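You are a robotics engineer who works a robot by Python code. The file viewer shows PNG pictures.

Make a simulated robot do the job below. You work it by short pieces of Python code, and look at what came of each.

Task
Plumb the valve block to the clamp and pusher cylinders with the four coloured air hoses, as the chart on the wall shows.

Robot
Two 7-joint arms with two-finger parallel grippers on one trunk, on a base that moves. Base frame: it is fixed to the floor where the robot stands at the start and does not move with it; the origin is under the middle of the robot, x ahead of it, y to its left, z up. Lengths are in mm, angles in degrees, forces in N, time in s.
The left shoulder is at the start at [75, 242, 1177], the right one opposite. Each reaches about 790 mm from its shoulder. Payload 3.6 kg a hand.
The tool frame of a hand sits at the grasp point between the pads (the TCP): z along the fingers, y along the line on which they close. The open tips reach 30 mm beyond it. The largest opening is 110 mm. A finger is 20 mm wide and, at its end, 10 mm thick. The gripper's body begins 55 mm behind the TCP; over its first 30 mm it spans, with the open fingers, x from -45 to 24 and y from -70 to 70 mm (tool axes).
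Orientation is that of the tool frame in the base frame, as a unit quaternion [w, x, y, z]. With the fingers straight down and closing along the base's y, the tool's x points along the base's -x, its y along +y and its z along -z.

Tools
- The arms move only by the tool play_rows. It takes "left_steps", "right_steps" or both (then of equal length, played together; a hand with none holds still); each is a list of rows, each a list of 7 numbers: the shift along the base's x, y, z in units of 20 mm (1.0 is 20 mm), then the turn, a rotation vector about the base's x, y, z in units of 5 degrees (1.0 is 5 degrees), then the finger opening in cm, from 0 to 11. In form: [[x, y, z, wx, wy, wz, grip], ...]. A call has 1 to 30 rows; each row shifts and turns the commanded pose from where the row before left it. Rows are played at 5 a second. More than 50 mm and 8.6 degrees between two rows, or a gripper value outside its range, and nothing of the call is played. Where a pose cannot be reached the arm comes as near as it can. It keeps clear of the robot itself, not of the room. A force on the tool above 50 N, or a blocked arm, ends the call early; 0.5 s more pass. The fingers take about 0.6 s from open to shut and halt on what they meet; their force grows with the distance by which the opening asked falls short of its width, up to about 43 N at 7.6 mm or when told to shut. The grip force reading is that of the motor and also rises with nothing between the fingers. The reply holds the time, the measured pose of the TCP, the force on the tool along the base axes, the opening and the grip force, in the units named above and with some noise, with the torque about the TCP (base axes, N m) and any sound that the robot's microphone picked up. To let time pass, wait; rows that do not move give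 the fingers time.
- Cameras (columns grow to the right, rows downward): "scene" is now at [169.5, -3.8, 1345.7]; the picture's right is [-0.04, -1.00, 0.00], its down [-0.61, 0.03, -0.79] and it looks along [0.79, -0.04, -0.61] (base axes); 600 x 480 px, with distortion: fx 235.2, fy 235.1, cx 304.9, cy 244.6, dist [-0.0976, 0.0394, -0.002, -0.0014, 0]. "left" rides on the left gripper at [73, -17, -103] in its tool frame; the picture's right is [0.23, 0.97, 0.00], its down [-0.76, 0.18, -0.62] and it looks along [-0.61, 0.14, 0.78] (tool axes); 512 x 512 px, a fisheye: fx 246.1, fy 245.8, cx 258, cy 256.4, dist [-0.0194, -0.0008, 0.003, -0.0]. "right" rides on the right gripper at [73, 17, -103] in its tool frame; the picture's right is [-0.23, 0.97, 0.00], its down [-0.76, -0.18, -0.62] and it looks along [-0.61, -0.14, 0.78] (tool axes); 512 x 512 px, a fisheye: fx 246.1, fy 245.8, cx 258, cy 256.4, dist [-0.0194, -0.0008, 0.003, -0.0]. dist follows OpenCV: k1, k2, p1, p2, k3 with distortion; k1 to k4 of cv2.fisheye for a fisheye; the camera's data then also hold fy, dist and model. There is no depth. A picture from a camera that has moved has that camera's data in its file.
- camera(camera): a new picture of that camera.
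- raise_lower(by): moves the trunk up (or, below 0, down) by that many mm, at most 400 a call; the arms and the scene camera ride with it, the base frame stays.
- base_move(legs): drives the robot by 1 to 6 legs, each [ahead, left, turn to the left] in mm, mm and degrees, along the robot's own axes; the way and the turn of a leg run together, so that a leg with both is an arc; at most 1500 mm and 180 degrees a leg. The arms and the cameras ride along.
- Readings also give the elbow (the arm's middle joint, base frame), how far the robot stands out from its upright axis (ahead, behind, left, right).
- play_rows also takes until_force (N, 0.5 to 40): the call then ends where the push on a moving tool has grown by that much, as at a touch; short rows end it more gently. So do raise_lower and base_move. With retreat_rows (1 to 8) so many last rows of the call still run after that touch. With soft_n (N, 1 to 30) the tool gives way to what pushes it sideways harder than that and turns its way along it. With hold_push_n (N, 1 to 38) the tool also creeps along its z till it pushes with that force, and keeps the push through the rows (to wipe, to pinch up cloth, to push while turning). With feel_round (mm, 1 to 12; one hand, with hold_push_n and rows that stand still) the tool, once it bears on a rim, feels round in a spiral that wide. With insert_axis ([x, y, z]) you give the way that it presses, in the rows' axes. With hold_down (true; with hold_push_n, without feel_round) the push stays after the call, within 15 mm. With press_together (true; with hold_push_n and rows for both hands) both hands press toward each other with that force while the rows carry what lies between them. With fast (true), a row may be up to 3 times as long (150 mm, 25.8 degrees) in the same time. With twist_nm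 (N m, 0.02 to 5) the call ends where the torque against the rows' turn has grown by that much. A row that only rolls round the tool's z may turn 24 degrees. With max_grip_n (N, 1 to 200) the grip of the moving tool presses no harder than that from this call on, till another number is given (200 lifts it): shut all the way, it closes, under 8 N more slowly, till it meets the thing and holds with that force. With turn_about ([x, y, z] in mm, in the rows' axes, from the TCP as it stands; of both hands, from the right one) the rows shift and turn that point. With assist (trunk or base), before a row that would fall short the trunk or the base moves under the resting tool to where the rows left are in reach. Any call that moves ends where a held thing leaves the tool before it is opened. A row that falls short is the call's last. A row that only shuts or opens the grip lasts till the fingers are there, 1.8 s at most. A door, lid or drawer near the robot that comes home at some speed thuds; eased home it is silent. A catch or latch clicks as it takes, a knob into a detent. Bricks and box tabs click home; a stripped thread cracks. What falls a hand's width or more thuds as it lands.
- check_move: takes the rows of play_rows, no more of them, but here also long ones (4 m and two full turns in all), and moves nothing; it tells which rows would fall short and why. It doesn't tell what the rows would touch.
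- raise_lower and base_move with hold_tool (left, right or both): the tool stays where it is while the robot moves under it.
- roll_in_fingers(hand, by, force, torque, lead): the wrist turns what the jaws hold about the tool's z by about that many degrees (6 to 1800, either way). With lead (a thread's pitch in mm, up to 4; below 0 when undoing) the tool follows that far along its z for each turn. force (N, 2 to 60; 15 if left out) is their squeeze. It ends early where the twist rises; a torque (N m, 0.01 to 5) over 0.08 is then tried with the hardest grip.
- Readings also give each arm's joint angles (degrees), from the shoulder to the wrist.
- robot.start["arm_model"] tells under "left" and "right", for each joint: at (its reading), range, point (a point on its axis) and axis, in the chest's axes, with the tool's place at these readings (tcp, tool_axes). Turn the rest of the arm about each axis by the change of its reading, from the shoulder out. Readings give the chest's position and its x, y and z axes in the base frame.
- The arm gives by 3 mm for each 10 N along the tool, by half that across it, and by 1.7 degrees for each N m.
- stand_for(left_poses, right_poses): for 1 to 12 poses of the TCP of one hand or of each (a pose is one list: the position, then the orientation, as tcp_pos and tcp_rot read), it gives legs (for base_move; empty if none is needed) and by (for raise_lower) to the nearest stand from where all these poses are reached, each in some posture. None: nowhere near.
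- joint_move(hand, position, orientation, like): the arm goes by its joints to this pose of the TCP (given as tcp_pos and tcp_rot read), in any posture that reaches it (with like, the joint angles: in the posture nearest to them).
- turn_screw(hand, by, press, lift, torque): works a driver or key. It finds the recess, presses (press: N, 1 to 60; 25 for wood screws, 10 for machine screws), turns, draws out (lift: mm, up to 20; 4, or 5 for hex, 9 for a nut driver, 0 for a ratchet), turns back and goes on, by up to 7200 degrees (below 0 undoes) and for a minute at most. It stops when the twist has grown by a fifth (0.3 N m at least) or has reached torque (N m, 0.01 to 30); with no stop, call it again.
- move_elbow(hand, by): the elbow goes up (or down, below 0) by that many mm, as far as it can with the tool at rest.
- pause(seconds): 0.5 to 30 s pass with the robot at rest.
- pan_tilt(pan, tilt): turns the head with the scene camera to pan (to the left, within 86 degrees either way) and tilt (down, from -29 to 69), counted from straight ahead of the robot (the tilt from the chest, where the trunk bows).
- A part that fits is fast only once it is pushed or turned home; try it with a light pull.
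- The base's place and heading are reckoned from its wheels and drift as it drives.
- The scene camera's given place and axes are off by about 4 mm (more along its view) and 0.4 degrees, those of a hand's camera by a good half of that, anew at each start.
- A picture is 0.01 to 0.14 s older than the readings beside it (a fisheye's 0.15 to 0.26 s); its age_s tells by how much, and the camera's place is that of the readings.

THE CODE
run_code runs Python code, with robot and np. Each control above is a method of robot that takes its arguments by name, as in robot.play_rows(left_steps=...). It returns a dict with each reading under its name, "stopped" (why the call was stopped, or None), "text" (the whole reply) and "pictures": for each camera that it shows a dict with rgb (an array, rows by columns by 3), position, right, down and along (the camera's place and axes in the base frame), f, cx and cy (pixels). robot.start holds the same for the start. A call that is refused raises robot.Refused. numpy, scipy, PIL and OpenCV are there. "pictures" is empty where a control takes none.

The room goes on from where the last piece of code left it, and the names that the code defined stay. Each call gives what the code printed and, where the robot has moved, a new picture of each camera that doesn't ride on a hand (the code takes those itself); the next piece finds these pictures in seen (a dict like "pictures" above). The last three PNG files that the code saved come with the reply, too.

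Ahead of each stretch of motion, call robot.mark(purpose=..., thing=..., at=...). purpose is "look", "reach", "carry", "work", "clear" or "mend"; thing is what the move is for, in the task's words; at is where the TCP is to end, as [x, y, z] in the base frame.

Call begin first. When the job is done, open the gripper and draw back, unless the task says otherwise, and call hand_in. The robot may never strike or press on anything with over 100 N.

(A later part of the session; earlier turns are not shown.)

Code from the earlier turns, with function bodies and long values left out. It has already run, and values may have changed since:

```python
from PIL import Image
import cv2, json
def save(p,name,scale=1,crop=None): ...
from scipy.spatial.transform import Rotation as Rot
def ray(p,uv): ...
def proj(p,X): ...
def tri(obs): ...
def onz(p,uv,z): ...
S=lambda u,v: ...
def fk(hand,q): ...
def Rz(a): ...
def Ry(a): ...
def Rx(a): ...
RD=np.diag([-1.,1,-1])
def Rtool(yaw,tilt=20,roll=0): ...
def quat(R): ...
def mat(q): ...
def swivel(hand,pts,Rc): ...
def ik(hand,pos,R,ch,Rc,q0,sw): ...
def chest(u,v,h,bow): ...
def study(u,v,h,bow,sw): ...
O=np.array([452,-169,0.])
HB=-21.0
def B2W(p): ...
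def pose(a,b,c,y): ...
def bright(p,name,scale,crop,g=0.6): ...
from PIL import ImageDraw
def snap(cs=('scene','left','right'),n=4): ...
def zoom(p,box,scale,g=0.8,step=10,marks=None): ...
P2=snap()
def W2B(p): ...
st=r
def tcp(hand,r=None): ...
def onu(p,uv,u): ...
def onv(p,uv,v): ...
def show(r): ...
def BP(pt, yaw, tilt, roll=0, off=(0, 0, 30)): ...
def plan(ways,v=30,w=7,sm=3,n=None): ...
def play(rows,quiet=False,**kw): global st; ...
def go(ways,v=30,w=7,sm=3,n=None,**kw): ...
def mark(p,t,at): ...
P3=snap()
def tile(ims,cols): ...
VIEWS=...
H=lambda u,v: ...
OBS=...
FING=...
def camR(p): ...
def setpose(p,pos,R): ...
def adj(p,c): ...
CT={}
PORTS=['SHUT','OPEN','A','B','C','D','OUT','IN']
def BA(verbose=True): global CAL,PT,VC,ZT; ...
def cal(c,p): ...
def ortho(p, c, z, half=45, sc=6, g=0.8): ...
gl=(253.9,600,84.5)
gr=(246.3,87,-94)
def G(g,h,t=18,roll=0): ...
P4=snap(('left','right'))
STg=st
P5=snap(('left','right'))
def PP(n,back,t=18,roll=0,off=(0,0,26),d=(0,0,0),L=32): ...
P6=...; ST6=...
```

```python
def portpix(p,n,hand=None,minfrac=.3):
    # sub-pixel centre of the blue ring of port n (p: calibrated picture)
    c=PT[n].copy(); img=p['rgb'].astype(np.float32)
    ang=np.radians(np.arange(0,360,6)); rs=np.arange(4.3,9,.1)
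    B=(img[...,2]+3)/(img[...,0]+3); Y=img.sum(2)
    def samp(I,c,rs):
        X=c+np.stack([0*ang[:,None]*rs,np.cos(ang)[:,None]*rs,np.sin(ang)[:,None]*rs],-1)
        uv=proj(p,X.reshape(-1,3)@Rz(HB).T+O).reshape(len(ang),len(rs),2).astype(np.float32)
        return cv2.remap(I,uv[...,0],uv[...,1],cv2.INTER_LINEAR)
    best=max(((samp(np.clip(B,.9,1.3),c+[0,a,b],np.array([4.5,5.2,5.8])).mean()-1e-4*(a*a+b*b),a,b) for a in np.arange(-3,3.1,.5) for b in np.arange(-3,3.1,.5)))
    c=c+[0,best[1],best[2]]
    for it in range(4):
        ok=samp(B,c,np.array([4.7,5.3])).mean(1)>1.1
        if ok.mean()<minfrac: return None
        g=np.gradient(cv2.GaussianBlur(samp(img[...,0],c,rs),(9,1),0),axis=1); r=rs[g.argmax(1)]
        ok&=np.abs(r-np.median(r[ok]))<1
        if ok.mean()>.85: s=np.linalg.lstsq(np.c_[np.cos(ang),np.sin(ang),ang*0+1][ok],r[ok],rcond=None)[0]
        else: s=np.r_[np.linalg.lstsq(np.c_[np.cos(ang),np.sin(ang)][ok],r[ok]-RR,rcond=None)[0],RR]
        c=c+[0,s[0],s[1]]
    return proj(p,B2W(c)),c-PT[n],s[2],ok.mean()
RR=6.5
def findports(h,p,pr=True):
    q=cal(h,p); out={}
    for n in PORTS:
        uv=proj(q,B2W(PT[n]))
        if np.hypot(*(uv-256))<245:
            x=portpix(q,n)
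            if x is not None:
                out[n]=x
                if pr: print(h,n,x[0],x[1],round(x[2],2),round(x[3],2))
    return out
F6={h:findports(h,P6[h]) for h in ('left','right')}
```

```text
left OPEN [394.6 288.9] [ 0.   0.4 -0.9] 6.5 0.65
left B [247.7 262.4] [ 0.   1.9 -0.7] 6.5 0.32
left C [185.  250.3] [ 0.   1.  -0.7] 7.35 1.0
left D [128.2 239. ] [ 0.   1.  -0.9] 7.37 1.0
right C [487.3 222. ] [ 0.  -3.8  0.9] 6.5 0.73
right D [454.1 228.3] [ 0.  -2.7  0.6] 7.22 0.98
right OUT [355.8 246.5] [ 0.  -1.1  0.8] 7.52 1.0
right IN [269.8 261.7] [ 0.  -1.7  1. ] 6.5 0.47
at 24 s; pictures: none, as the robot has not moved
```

```python
RR=7.4
def addview(name,h,p,extra={},ports=True):
    VIEWS[name]=(h,p); OBS[name]=dict(extra)
    if ports: OBS[name].update({n:tuple(x[0]) for n,x in findports(h,p,False).items() if x[3]>.4})
    if not OBS[name]: del OBS[name]
addview('l6','left',P6['left']); addview('r6','right',P6['right'])
OBS['r3'].update(ta=(283,119.8),tb=(294.5,156.3),tc=(211,175.5)); OBS['l3'].update(td=(230.8,132.8))
addview('r5','right',P5['right'],dict(ta=(293.2,153.7),tb=(309.6,199),tc=(201.5,226.5)),False); addview('l5','left',P5['left'],dict(td=(215,182.2)),False)
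for h,n in (('left','l5'),('right','r5')):
    OBS[n].update({k:tuple(x[0]) for k,x in findports(h,P5[h]).items() if x[3]>.8})
FING['left']+=[((1,-6.8),(252,203)),((1,6.8),(276,209)),((1,-14),(240,200.5)),((1,14),(288,211.3)),((-1,14),(279.5,237))]
FING['right']+=[((1,6.8),(266,200.5)),((1,-6.8),(241.5,206.3)),((1,14),(278.5,198)),((1,-14),(229,208.7)),((-1,-14),(237.3,235))]
BA(False)
def toolpose(h,p):
    # tool pose that goes with this picture's (noise-free) camera pose
    R=camR(p)@camR(CT[h]).T; return p['position']-R@CT[h]['position'],R
for h,uv,n in (('left',(259.3,239),'B'),('right',(258.3,238.3),'IN')):
    q=cal(h,P5[h]); p,R=toolpose(h,P5[h]); print(h,W2B(p),W2B(tcp(h,STg)[0]))
    X=onz(q,uv,ZT+7+6.8); ax=-R[:,0]*[1,1,0]; ax/=np.linalg.norm(ax)
    tip=(X-[0,0,6.8]+24*ax-p)@R; print('top',(X-p)@R,'tip',tip,proj(cal(h,CT[h]),tip))
    p,R=toolpose(h,P6[h]); print(W2B(p),W2B(tcp(h,ST6)[0]),'tip now',W2B(p+R@tip),'port',PT[n])
```

```text
left SHUT [ 60.9 196.5] [ 0.   0.4 -1.5] 7.65 1.0
right OUT [471.5 150.6] [0.  0.2 0.7] 7.56 1.0
right IN [431.7 249.6] [0. 1. 1.] 7.46 1.0
g [857.75, 9.53, 908.35, 341.02, 0.27]
{'scene': [5.06, -1.13, 14.19, -0.12, -0.09, -0.19, -0.08], 'left': [-2.0, -1.83, -0.71, -0.19, 0.12, -0.26, -0.19], 'right': [0.55, -1.26, 6.58, 0.04, 0.09, -0.29, -0.2]}
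{'SHUT': array([342.2, 547.9, 908.2]), 'OPEN': array([341.8, 483.6, 908.4]), 'A': array([341.4, 387. , 908.4]), 'B': array([341.2, 338.7, 908.4]), 'C': array([341.1, 290.7, 908.3]), 'D': array([341. , 242.3, 908.3]), 'OUT': array([340.1, 146.2, 908.5]), 'IN': array([340. ,  82.2, 908.3])}
left [251.1 591.1 891.1] [252.4 590.6 891.9]
top [-10.9   1.6  24.1] tip [-31.6   1.5  38. ] [252.4 250.9]
[285.1 339.8 933.4] [286.8 337.9 934.5] tip now [326.8 341.1 906.8] port [341.2 338.7 908.4]
right [248.9  96.9 893.2] [247.7  95.7 892.3]
top [-12.7  -2.1  26.9] tip [-33.4  -2.2  40.8] [264.7 250.9]
[286.   81.9 934.1] [284.3  82.8 934. ] tip now [330.4  79.3 905.6] port [340.   82.2 908.3]
at 24 s; pictures: none, as the robot has not moved
```

```python
for h,sg in (('left',-1),('right',1)):
    a=np.arcsin(.2273); b=np.arcsin(.6230)
    Rr=np.array([[-sg*np.sin(a),np.cos(a),0],[-np.cos(b)*np.cos(a),-sg*np.cos(b)*np.sin(a),-np.sin(b)],[-np.sin(b)*np.cos(a),-sg*np.sin(b)*np.sin(a),np.cos(b)]]).T
    CT[h]=setpose(CT[h],np.array([73.04,sg*17.05,-103.]),Rr)
def now(h): return toolpose(h,robot.camera(camera=h)['pictures'][h])
_tcp=tcp
def tcp(h,r=None): return now(h) if r is None else _tcp(h,r)
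U=Rz(HB-0.3)@np.array([1.,0,0])
def seenport(h,p,n):
    F=findports(h,p,False); w={k:x[3]**2*np.exp(-((PT[k][1]-PT[n][1])/70)**2) for k,x in F.items()}
    print({k:(F[k][1][1:],round(w[k],2)) for k in F})
    return PT[n]+sum(F[k][1]*w[k] for k in F)/(sum(w.values())+1e-3)
TIP={'left':np.array([-31.2,0,37.2]),'right':np.array([-32.2,0,39.1])}
def err(h,n,p=None):
    p=p or snap((h,))[h]; t,R=toolpose(h,p); e=seenport(h,p,n)-W2B(t+R@TIP[h]); print(h,n,'port - tip',e,'ang',Rot.from_matrix(Rz(-HB)@R@RD.T).as_euler('ZXY',degrees=True)); return e
def rowsB(ds,g): return [[float(x) for x in np.r_[Rz(HB-0.3)@np.array(d,float)/20,0,0,0,g]] for d in ds]
def depth(h,n):
    t,R=now(h); d=W2B(t+R@TIP[h])-PT[n]; print(h,n,'tip - port',d,'F',np.array(st[h+'_force'])@Rz(HB),'w',st[h+'_grip_width'],'|',st['stopped'],[l for l in st['text'].split('\n') if 'sound' in l or 'click' in l or 'heard' in l]); return d
e=err('left','B'); err('right','IN')
mark('work','red air hose into valve B',now('left')[0]+U*(e[0]+14))
play({'left_steps':rowsB([[4,e[1]/2,e[2]/2]]*2+[[2,0,0]]*13,0)},quiet=True,until_force=8)
depth('left','B'); print(st['text'])
Q=snap(('left',)); zoom(Q['left'],(170,170,350,320),6).save('a.png')
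```

```text
{'OPEN': (array([ 0.2, -0.2]), np.float64(0.01)), 'C': (array([ 0.3, -0.3]), np.float64(0.62)), 'D': (array([ 0.3, -0.4]), np.float64(0.15))}
left B port - tip [14.9 -0.4  0.2] ang [ -0.1  -0.3 -17.8]
{'C': (array([-2.4,  0.7]), np.float64(0.0)), 'D': (array([-1.8,  0.7]), np.float64(0.01)), 'OUT': (array([-1. ,  0.8]), np.float64(0.43)), 'IN': (array([-0.5,  0.9]), np.float64(0.16))}
right IN port - tip [11.2 -0.   2. ] ang [ -0.4  -0.2 -18. ]
left B tip - port [ 9.4  0.4 -0.1] F [-1.7  0.5  2. ] w 13.2 | stopped in row 13 (left hand): the force on the tool changed by as much as was asked; the commanded pose now lies on the row's line, as far along as the tool got []
time: 26.8
left_tcp_pos: [862.8, 34.8, 935.0]
left_tcp_rot: [0.147, 0.182, 0.972, -0.03]
left_force: [-1.4, 1.1, 2.0]
left_ft_torque: [-0.01, -0.05, 0.03]
left_grip_width: 13.2
left_grip_force: 42.6
left_joint angles: [96.1, 38.0, -96.6, 86.6, 99.0, -82.0, 71.7]
left_elbow: [666.4, 306.2, 1158.6]
right_tcp_pos: [747.0, -193.6, 934.0]
right_tcp_rot: [0.155, 0.182, 0.971, -0.03]
right_force: [0.1, -0.7, -0.3]
right_ft_torque: [0.01, -0.02, -0.01]
right_grip_width: 13.4
right_grip_force: 42.8
right_joint angles: [108.7, 12.2, -115.1, 86.4, -118.8, 75.8, -119.5]
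right_elbow: [505.7, -369.9, 1218.1]
left joints allow a turn about the tool's z of: [240.0, -100.0]
trunk travel left (down, up): [-292.0, 471.0]
robot x, y, heading: [221.1, 14.4, -17.5]
stands out: [631.0, 316.0, 481.0, 353.0]
chest position: [275.2, -3.3, 1178.8]
chest axes: [[0.9435, -0.2928, -0.1549], [0.2964, 0.9551, -0.0001], [0.148, -0.0459, 0.9879]]
head pan, tilt: [19.9, 35.1]
stopped in row 13 (left hand): the force on the tool changed by as much as was asked; the commanded pose now lies on the row's line, as far along as the tool got
at 27 s; pictures: scene, a.png
```

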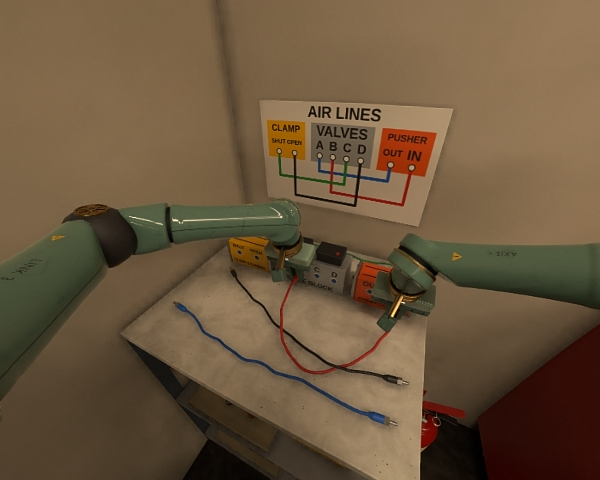

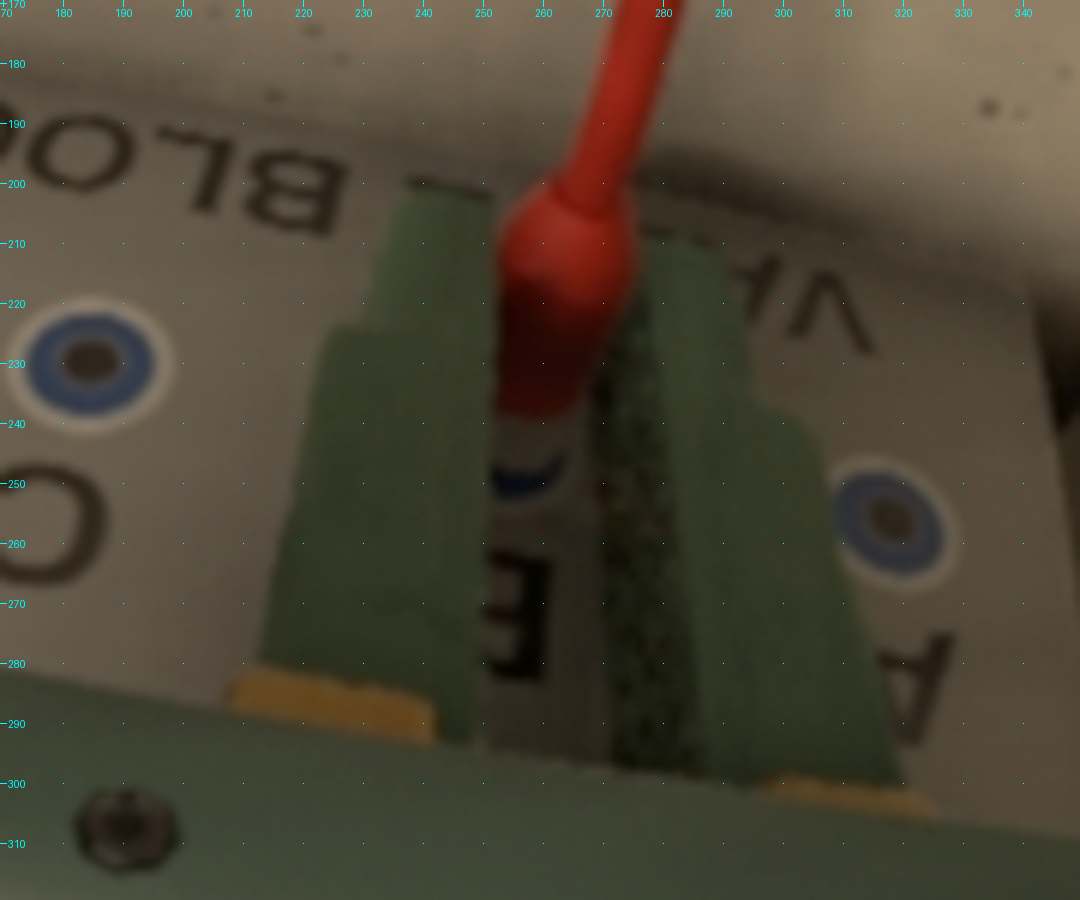

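```python
def extra(): return [l for l in st['text'].split('\n') if not l.startswith(('time','left','right','trunk','robot x','stands','chest','head pan','stopped in'))]
def depth(h,n):
    t,R=now(h); d=W2B(t+R@TIP[h])-PT[n]; print(st['time'],h,n,'tip-port',d,'F',np.array(st[h+'_force'])@Rz(HB),'w',st[h+'_grip_width'],'|',(st['stopped'] or '')[:70],extra()); return d
play({'left_steps':rowsB([[1.5,0,0]]*9,0)},quiet=True,until_force=28)
depth('left','B')
Q=snap(('left',)); zoom(Q['left'],(170,170,350,320),6,g=.6).save('a.png')
```

```text
28.9 left B tip-port [15.1 -0.5 -1.2] F [-24.8  -0.1   1.3] w 13.2 |  ['heard: snap']
at 29 s; pictures: scene, a.png
```

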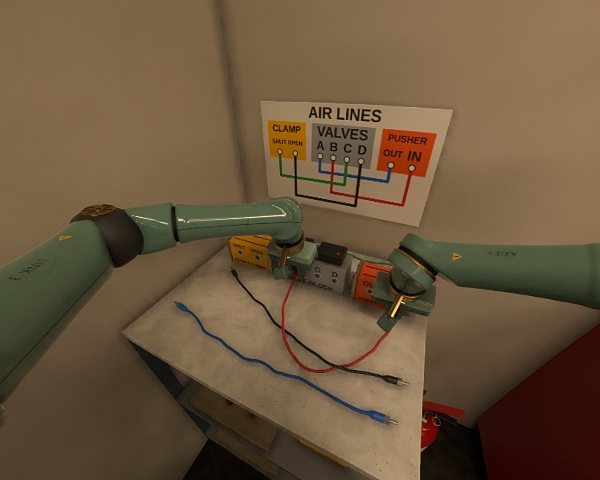

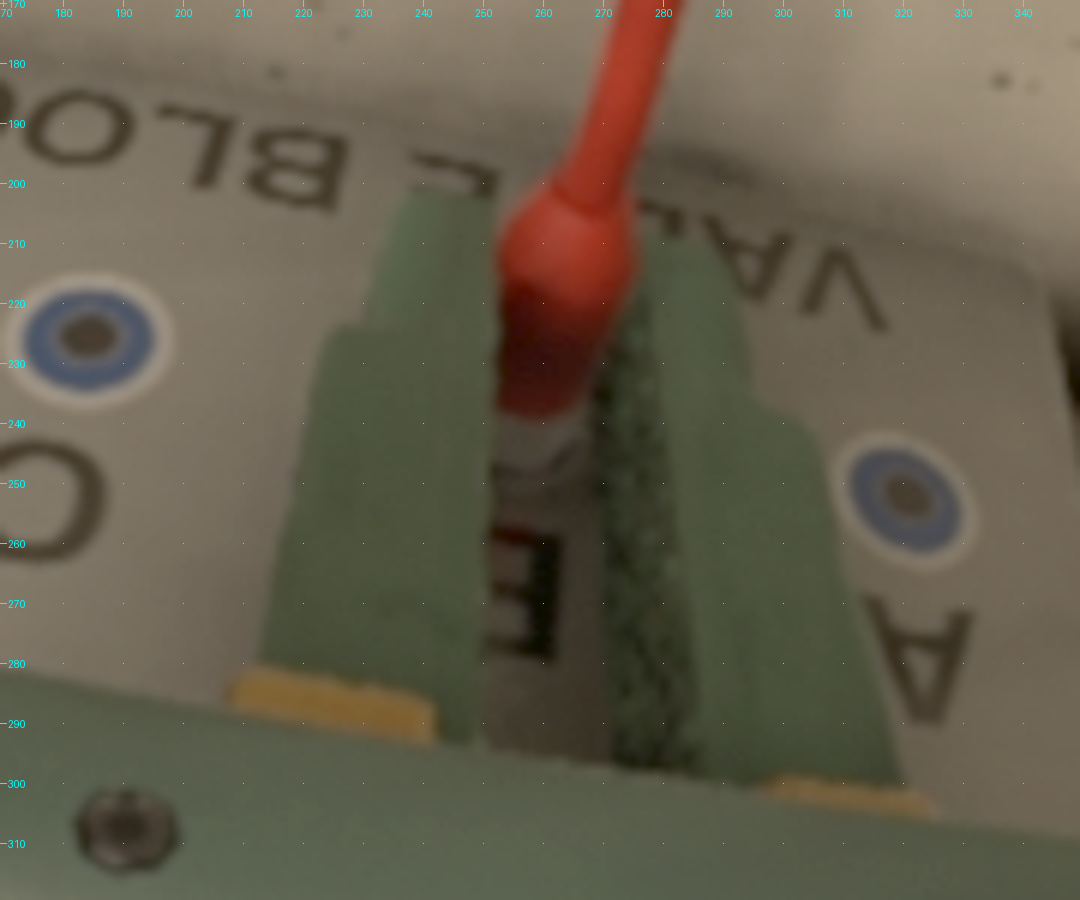

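```python
play({'left_steps':rowsB([[-4,0,0],[-4,0,0],[-2.5,0,0],[0,0,0],[0,0,0]],0)},quiet=True)
depth('left','B')
e=err('right','IN')
mark('work','red air hose into pusher IN',now('right')[0]+U*(e[0]+14))
play({'right_steps':rowsB([[3,e[1]/2,e[2]/2]]*2+[[2,0,0]]*int((e[0]+13-6)/2),0)},quiet=True,until_force=8)
depth('right','IN')
Q=snap(('right',)); zoom(Q['right'],(170,170,350,320),6,g=.6).save('a.png')
```

```text
30.0 left B tip-port [14.  -0.   0.6] F [0.3 0.  0.6] w 13.2 |  []
{'C': (array([-2.1,  0.7]), np.float64(0.0)), 'D': (array([-1.5,  0.8]), np.float64(0.01)), 'OUT': (array([-1. ,  0.8]), np.float64(0.43)), 'IN': (array([-0.5,  0.9]), np.float64(0.16))}
right IN port - tip [10.9  0.1  2.2] ang [ -0.4  -0.2 -18.1]
32.4 right IN tip-port [ 9.4 -0.  -0.1] F [-3.  -0.7 -1.9] w 13.4 |  []
at 32 s; pictures: scene, a.png
```

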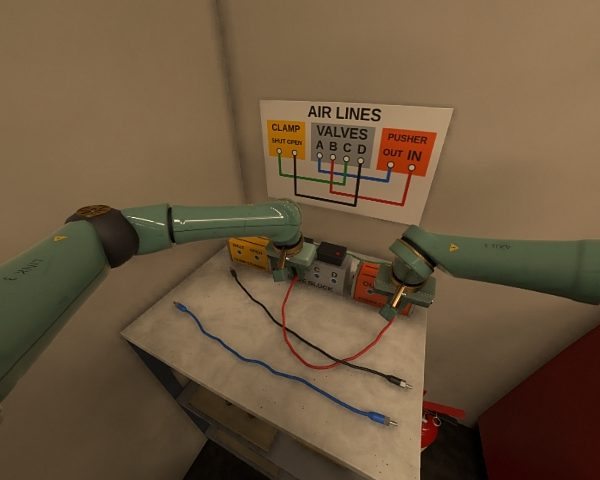

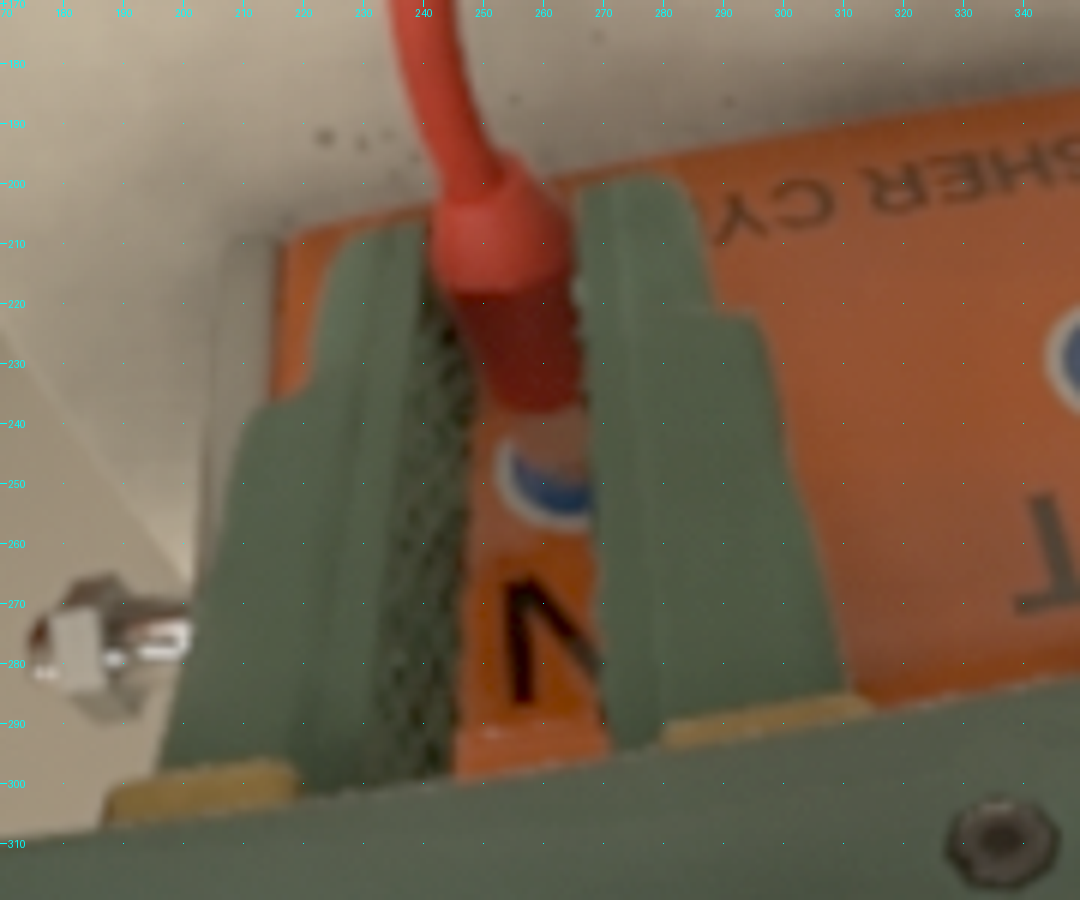

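```python
play({'right_steps':rowsB([[1.5,0,-.05]]*9,0)},quiet=True,until_force=26)
depth('right','IN')
Q=snap(('right',)); zoom(Q['right'],(170,170,350,320),6,g=.6).save('a.png')
if extra():
    F=-np.array(st['right_force'])@U; b=F/2.4+3
    play({'left_steps':rowsB([[-1,0,0]]*3+[[0,0,0]]*2,0),'right_steps':rowsB([[-b*.4,0,0]]*2+[[-b*.2,0,0]]+[[0,0,0]]*2,0)},quiet=True)
    depth('left','B');depth('right','IN')
S7=snap(('scene',))['scene']
ortho(cal('scene',S7),(300,330),ZT+7,350,1.7).save('b.png')
```

```text
34.7 right IN tip-port [16.2  1.2 -0.2] F [-19.   -3.7   0.9] w 13.4 |  ['heard: snap']
36.0 left B tip-port [14.5 -0.7 -0.5] F [ 7.4 -1.9  1.2] w 13.2 |  []
36.0 right IN tip-port [16.8  0.4 -0.5] F [ 4.6 -0.9 -1. ] w 13.4 |  []
at 36 s; pictures: scene, a.png, b.png
```

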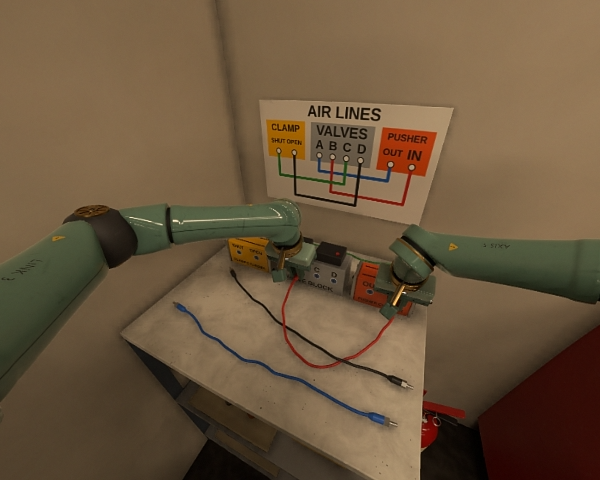

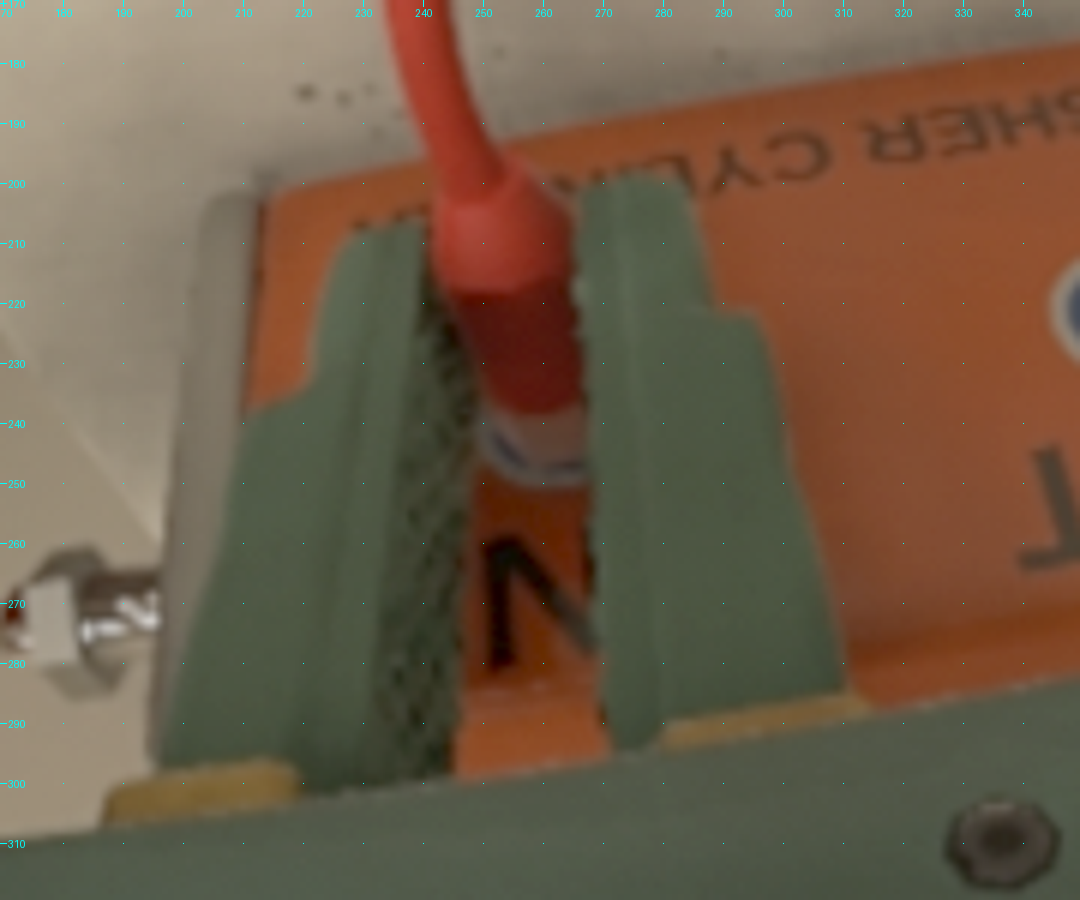

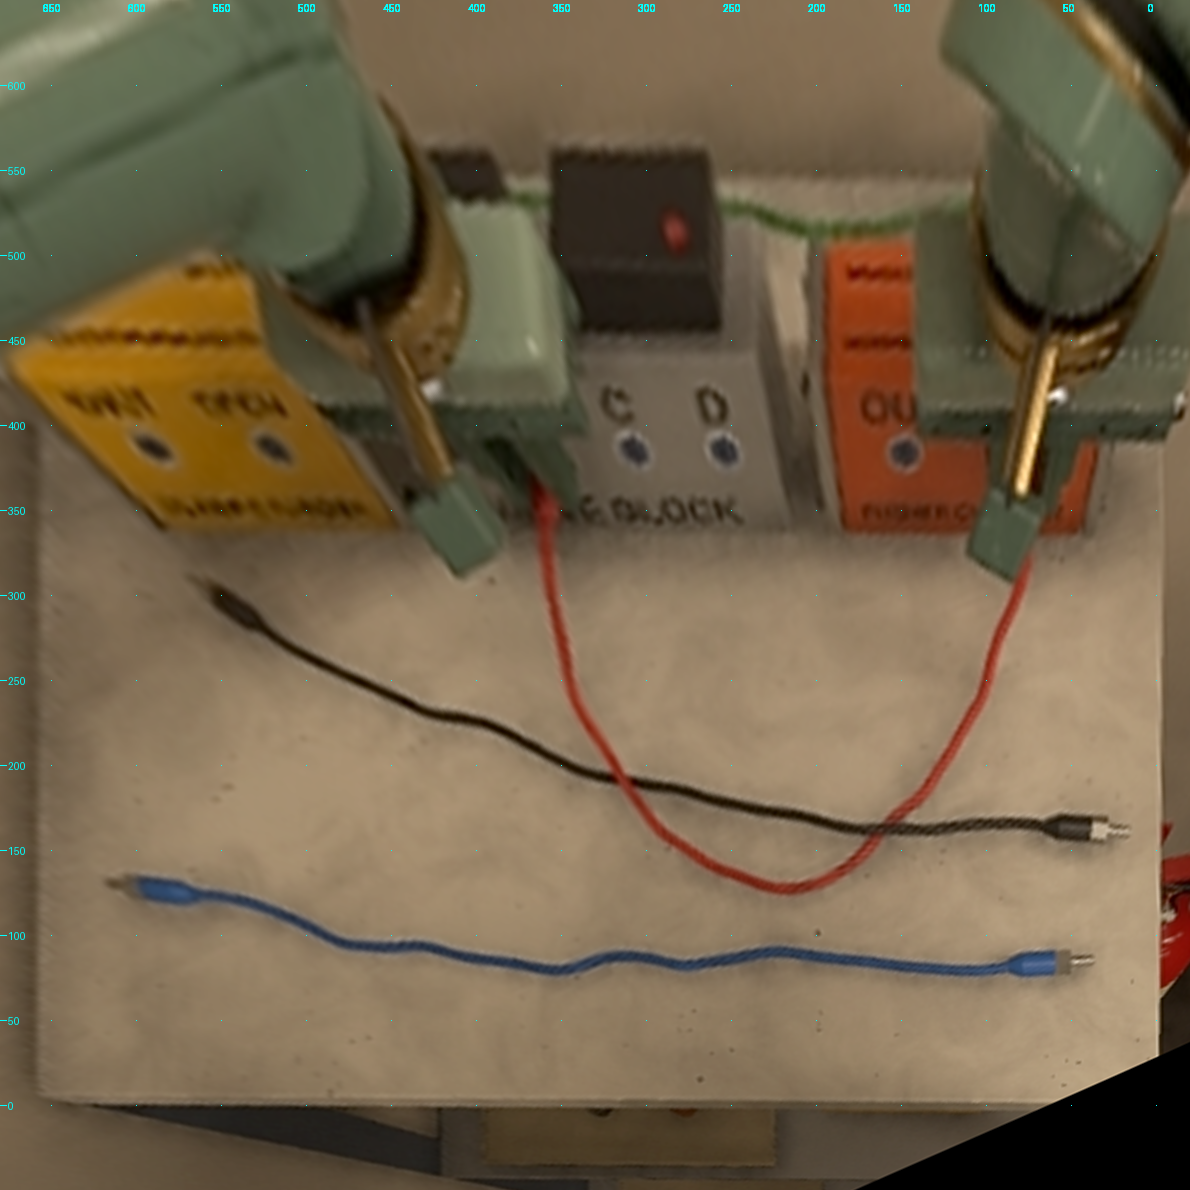

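```python
ZH={'left':858.8,'right':860.3}
def G(h,tip,yaw,t,up=0,L=31):
    a=np.radians(yaw); return BP([tip[0]-L*np.cos(a),tip[1]-L*np.sin(a),ZH[h]+10*np.sin(np.radians(abs(t)))+.8+up],yaw,t)
def chk(h,poses):
    p,R=tcp(h); rows=[]
    for q,S in poses:
        rows.append([float(x) for x in np.r_[(q-p)/20,np.degrees(Rot.from_matrix(S@R.T).as_rotvec())/5,2]]); p,R=q,S
    return robot.check_move(**{h+'_steps':rows})['text']
for t in (18,22,26): print(t,chk('right',[PP('D',14,t),PP('D',-15,t),PP('D',-24,t)]))
a=G('left',(311,568),53,18,35); b=G('right',(162,16),-93,23,35)
mark('clear','red air hose',PP('B',-5,d=(0,0,30))[0])
play({h+'_steps':rowsB([[1.5,0,0]],2.8)+rowsB([[0,0,0]],2.8) for h in ('left','right')},quiet=True)
mark('reach','black air hose',a[0])
go({'left':[PP('B',0,d=(0,0,32)),BP([285,480,925],35,18),(*a,3.2)],'right':[PP('IN',0,d=(0,0,32)),BP([200,55,925],-70,22),(*b,3.2)]})
P8=snap()
tile([ortho(cal('left',P8['left']),(295,545),ZT+7.5),ortho(cal('right',P8['right']),(164,45),ZT+7.5)],2).save('a.png')
tile([Image.fromarray(P8[h]['rgb']).resize((768,768),Image.BICUBIC) for h in ('left','right')],2).save('b.png')
```

```text
18 every row is in reach
22 every row is in reach
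26 every row is in reach
t 40.8 stopped None
left tcpB [286.7 536.2 927.1] tipB [292.2 543.7 898.6] yaw,roll,tilt [53.   0.2 18.1] F [ 0.   0.2 -0.1] w 31.3 0.0 elb [ -17.  574. 1166.] q [  99.   51. -103.   79.  100.  -88.  107.]
right tcpB [165.2  56.5 927.1] tipB [164.7  44.8 899.5] yaw,roll,tilt [-92.7   0.1  22.9] F [0.6 0.1 0. ] w 31.3 0.1 elb [ 124. -135. 1207.] q [ 107.    6. -113.   93. -119.  111.  -36.]
>> left joints allow a turn about the tool's z of: [280.0, -60.0]
>> right joints allow a turn about the tool's z of: [230.0, -140.0]
at 41 s; pictures: scene, a.png, b.png
```

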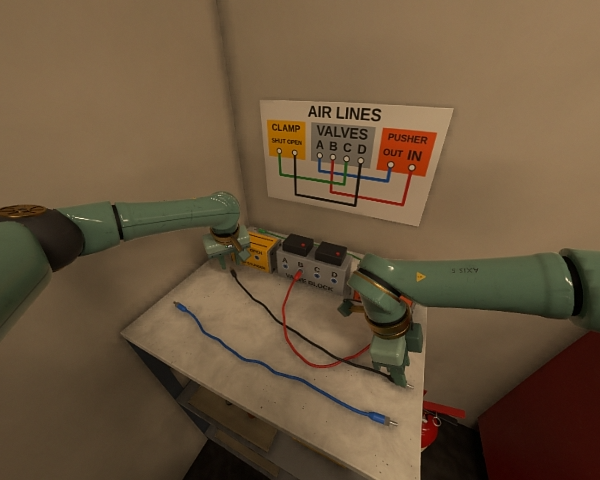

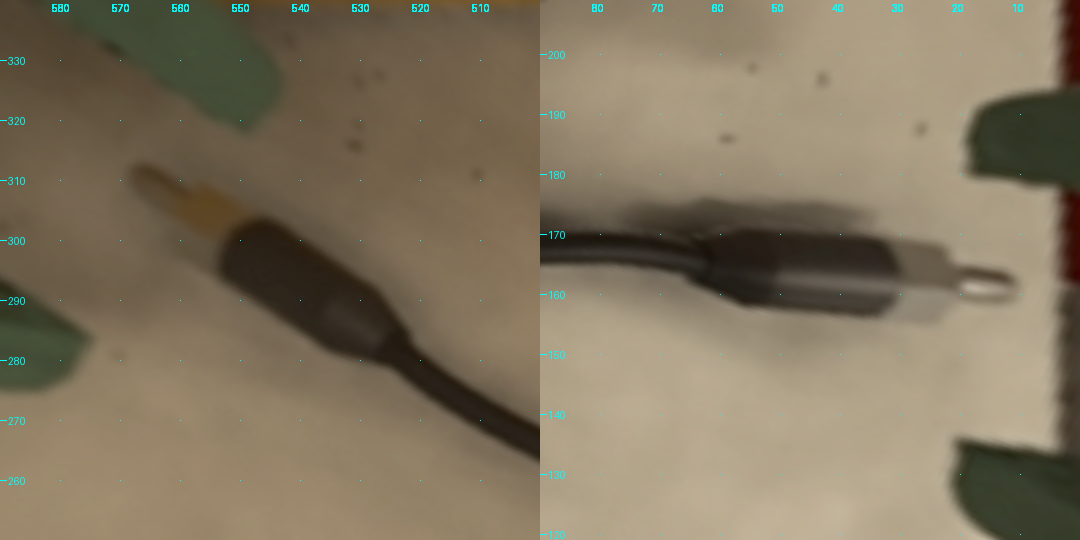

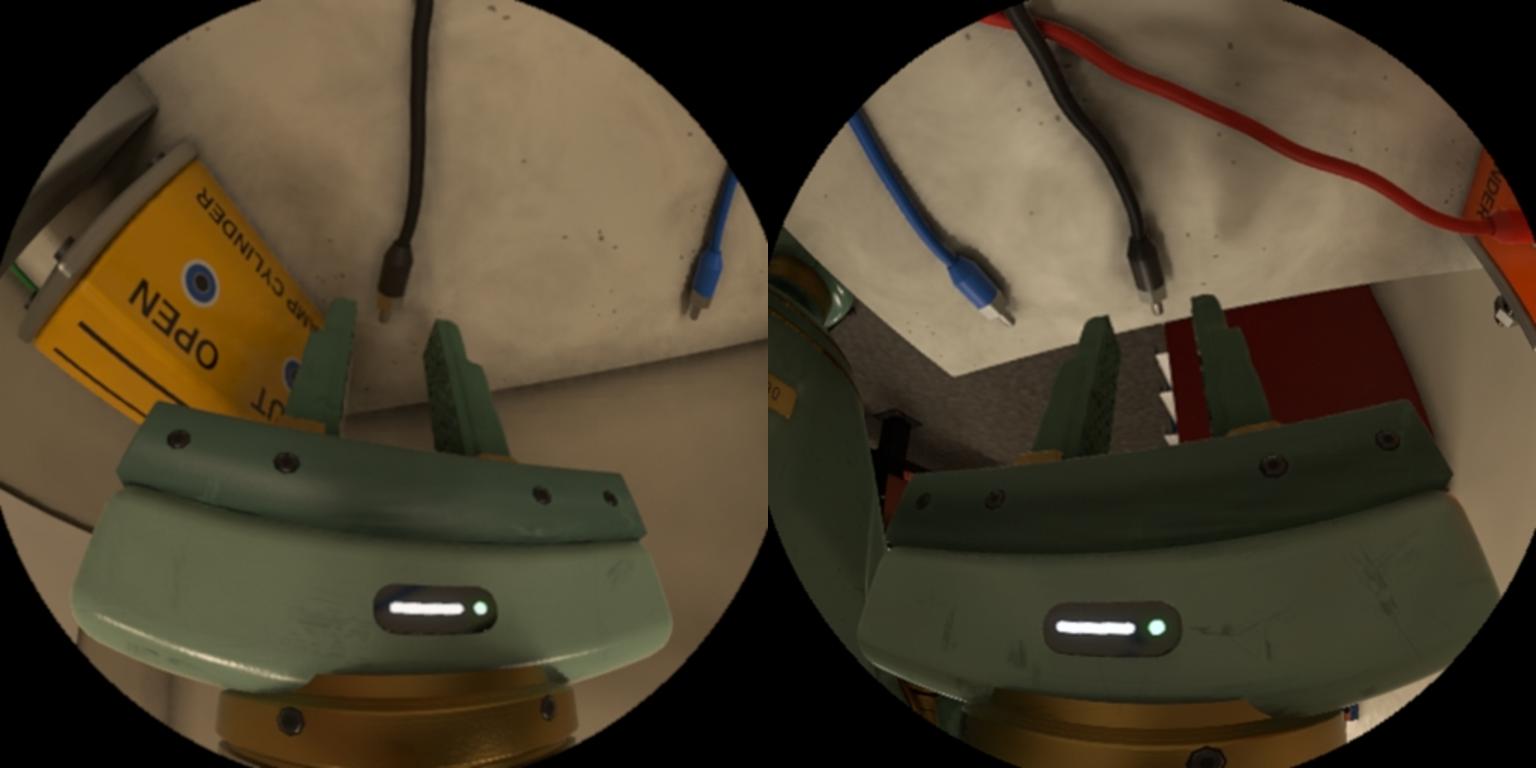

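```python
a=G('left',(310,564.5),55,18); b=G('right',(161.8,14),-95,23)
mark('reach','black air hose',a[0])
def up(p,dz): return (p[0]+[0,0,dz],p[1])
go({'left':[(*up(a,6),2.8)],'right':[(*up(b,6),2.8)]},v=15,sm=1,quiet=True)
go({'left':[a],'right':[b]},v=3,sm=1,until_force=4)
play({h+'_steps':[[0,0,0,0,0,0,0.0]] for h in ('left','right')})
P9=snap(('left','right'))
tile([zoom(P9[h],(190,130,330,290),5,g=.6) for h in P9],2).save('a.png')
if all(11<st[h+'_grip_width']<16 for h in ('left','right')):
    mark('carry','black air hose to clamp OPEN and valve D',PP('OPEN',14)[0])
    go({'left':[BP([288,535,895],48,18),PP('OPEN',14)],'right':[BP([172,50,900],-88,23),BP([262,140,935],-45,23),PP('D',14,23)]},v=25)
    P10=snap()
    tile([zoom(P10[h],(130,100,390,330),3,g=.6) for h in ('left','right')],2).save('b.png')
    tile([zoom(P10[h],(210,190,310,300),7,g=.6,marks=proj(cal(h,P10[h]),B2W(PT[n]))) for h,n in (('left','OPEN'),('right','D'))],2).save('c.png')
```

```text
t 43.1 stopped None
left tcpB [289.4 530.7 893.7] tipB [294.7 538.1 865.1] yaw,roll,tilt [55.3 -0.2 17.8] F [ 0.8 -1.   0.6] w 28.4 0.1 elb [  -9.  567. 1153.] q [  95.   49. -103.   76.   97.  -84.  109.]
right tcpB [164.4  57.3 891.6] tipB [163.2  45.6 864. ] yaw,roll,tilt [-94.8  -0.3  23.1] F [0.6 1.2 0.1] w 28.1 0.0 elb [ 125. -132. 1183.] q [ 102.    5. -114.   90. -120.  108.  -34.]
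>> left joints allow a turn about the tool's z of: [280.0, -60.0]
>> right joints allow a turn about the tool's z of: [230.0, -140.0]
t 43.9 stopped None
left tcpB [289.2 530.4 893.9] tipB [294.6 537.8 865.3] yaw,roll,tilt [55.3 -0.3 17.7] F [ 0.  -0.3  0.9] w 13.3 42.9 elb [  -9.  567. 1153.] q [  95.   49. -103.   76.   97.  -84.  109.]
right tcpB [164.6  57.4 891.8] tipB [163.4  45.7 864.2] yaw,roll,tilt [-94.8  -0.3  23.1] F [-0.1  0.4 -0.3] w 13.4 43.2 elb [ 125. -132. 1183.] q [ 102.    5. -114.   89. -120.  108.  -34.]
>> left joints allow a turn about the tool's z of: [280.0, -60.0]
>> right joints allow a turn about the tool's z of: [230.0, -140.0]
t 47.8 stopped None
left tcpB [288.4 482.  933.5] tipB [297.9 481.8 905. ] yaw,roll,tilt [-0.3 -0.2 18.3] F [ 0.1 -0.5 -0.6] w 13.3 42.9 elb [ -40.  588. 1162.] q [ 95.  56. -96.  87. 101. -77.  52.]
right tcpB [282.8 240.6 930.7] tipB [294.6 240.6 903.1] yaw,roll,tilt [-0.2  0.1 23. ] F [-0.1 -1.  -0.7] w 13.4 42.4 elb [  97.  -13. 1190.] q [ 104.  -17. -115.   55. -116.   78. -122.]
>> left joints allow a turn about the tool's z of: [220.0, -120.0]
>> right joints allow a turn about the tool's z of: [310.0, -50.0]
at 48 s; pictures: scene, a.png, b.png, c.png
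```

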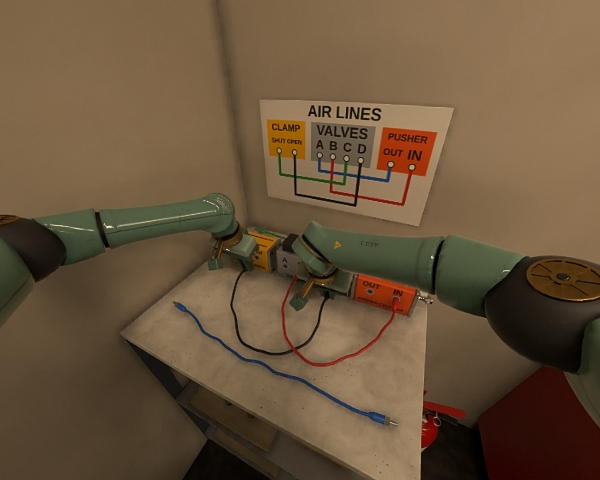

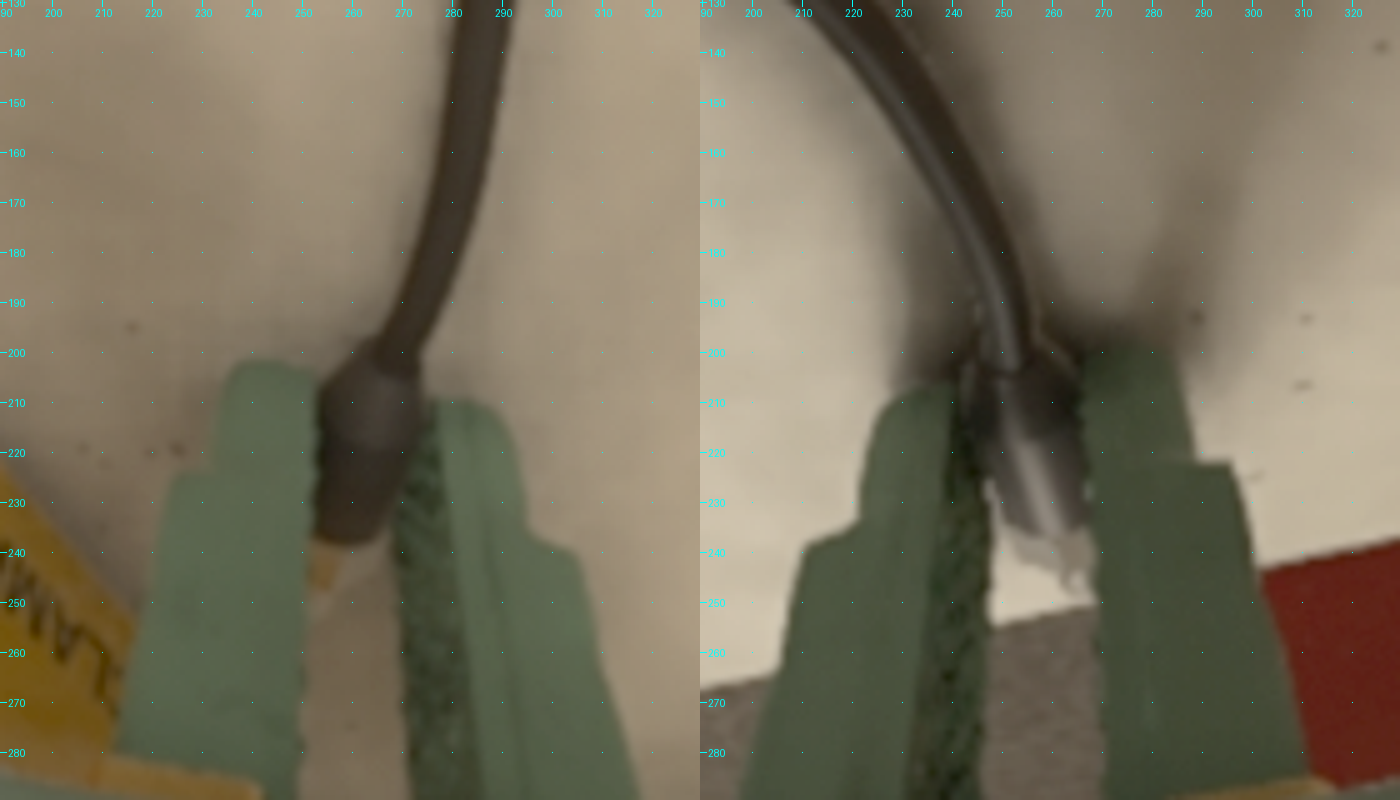

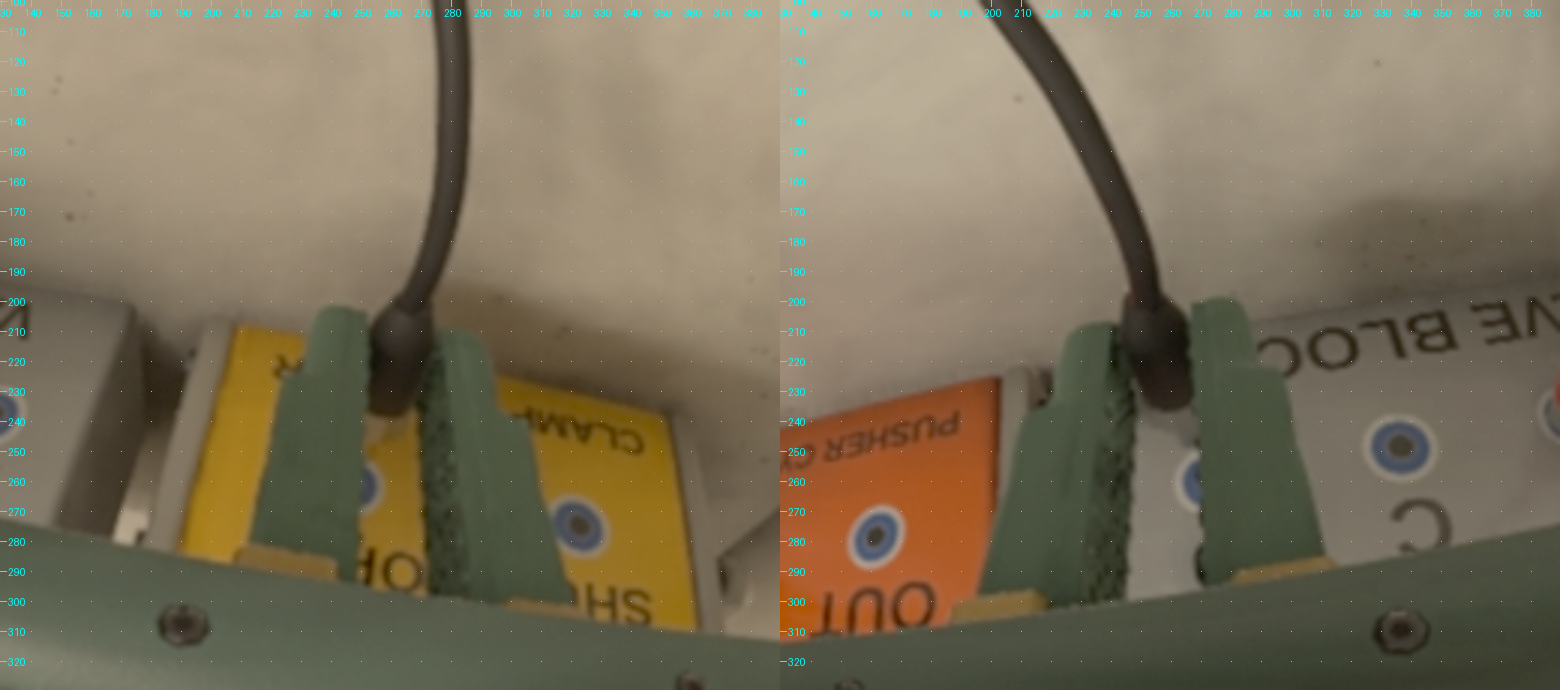

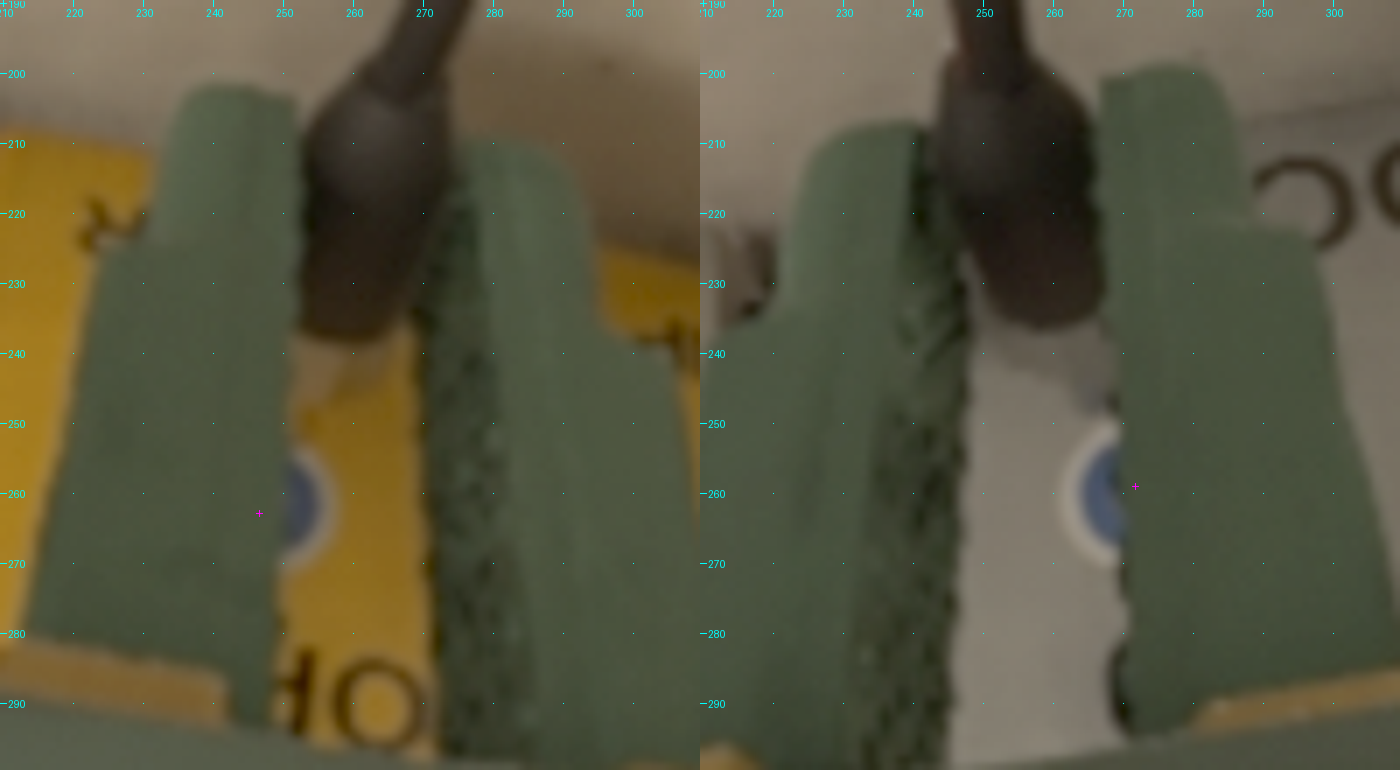

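```python
def tcp(h,r=None):
    if r is not None: return _tcp(h,r)
    a,A=now(h); b,B=_tcp(h,st); return (a+b)/2,Rot.from_matrix([A,B]).mean().as_matrix()
def settip(h,uv,down,t):
    q=cal(h,CT[h]); d=ray(q,uv); t=np.radians(t); dn=np.array([np.sin(t),0,np.cos(t)]); fw=np.array([-np.cos(t),0,np.sin(t)])
    X=q['position']+d*(down-6.6-q['position']@dn)/(d@dn); f=X@fw+22.8; TIP[h]=dn*down+fw*f; print(h,'fwd',round(f,1),TIP[h])
print([W2B(toolpose(h,P9[h])[0]) for h in P9])
settip('left',(259.3,239),26.4,18); settip('right',(258.3,238.3),26.4,18)
dl=(toolpose('left',P9['left'])[0][2]+893.9)/2-865.2; dr=(toolpose('right',P9['right'])[0][2]+891.8)/2-866.1
settip('left',(259.5,238.5),dl,18); settip('right',(258.5,236.3),dr,23)
def enter(T,thing):
    E={h:err(h,n) for h,n in T.items()}; rows={}
    for h,e in E.items():
        a=(e[0]-4)/2; rows[h+'_steps']=rowsB([[a,e[1]/2,e[2]/2]]*2+[[2,0,0]]*7,0)
    h=next(iter(T)); mark('work',thing,now(h)[0]+U*(E[h][0]+14))
    play(rows,quiet=True,until_force=8)
    return {h:depth(h,n) for h,n in T.items()}
D=enter({'left':'OPEN','right':'D'},'black air hose into clamp OPEN and valve D')
Q=snap(('left','right')); tile([zoom(Q[h],(170,170,350,320),4,g=.6) for h in Q],2).save('a.png')
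```

```text
[array([289.1, 531.6, 891.7]), array([165.1,  59.4, 892.1])]
left fwd 40.4 [-30.3   0.   37.6]
right fwd 40.5 [-30.4   0.   37.6]
left fwd 41.4 [-30.8   0.   39. ]
right fwd 41.7 [-28.3   0.   40.1]
{'SHUT': (array([-0.7, -1.6]), np.float64(0.4)), 'A': (array([-1.2, -1.8]), np.float64(0.15))}
left OPEN port - tip [13.9 -1.   1.6] ang [ -0.2  -0.2 -18.3]
{'A': (array([-1.3,  0.8]), np.float64(0.01)), 'C': (array([0.2, 0.9]), np.float64(0.62)), 'D': (array([1.4, 0.8]), np.float64(0.1)), 'OUT': (array([2.9, 0.6]), np.float64(0.15))}
right D port - tip [15.9  1.8  3.5] ang [ -0.2  -0.  -22.9]
50.0 left OPEN tip-port [ 8.  -0.7 -1.4] F [-3.8  0.9 -1.9] w 13.3 |  []
50.0 right D tip-port [7.4 1.2 0.9] F [-4.3 -0.5 -3.9] w 13.4 |  []
at 50 s; pictures: scene, a.png
```

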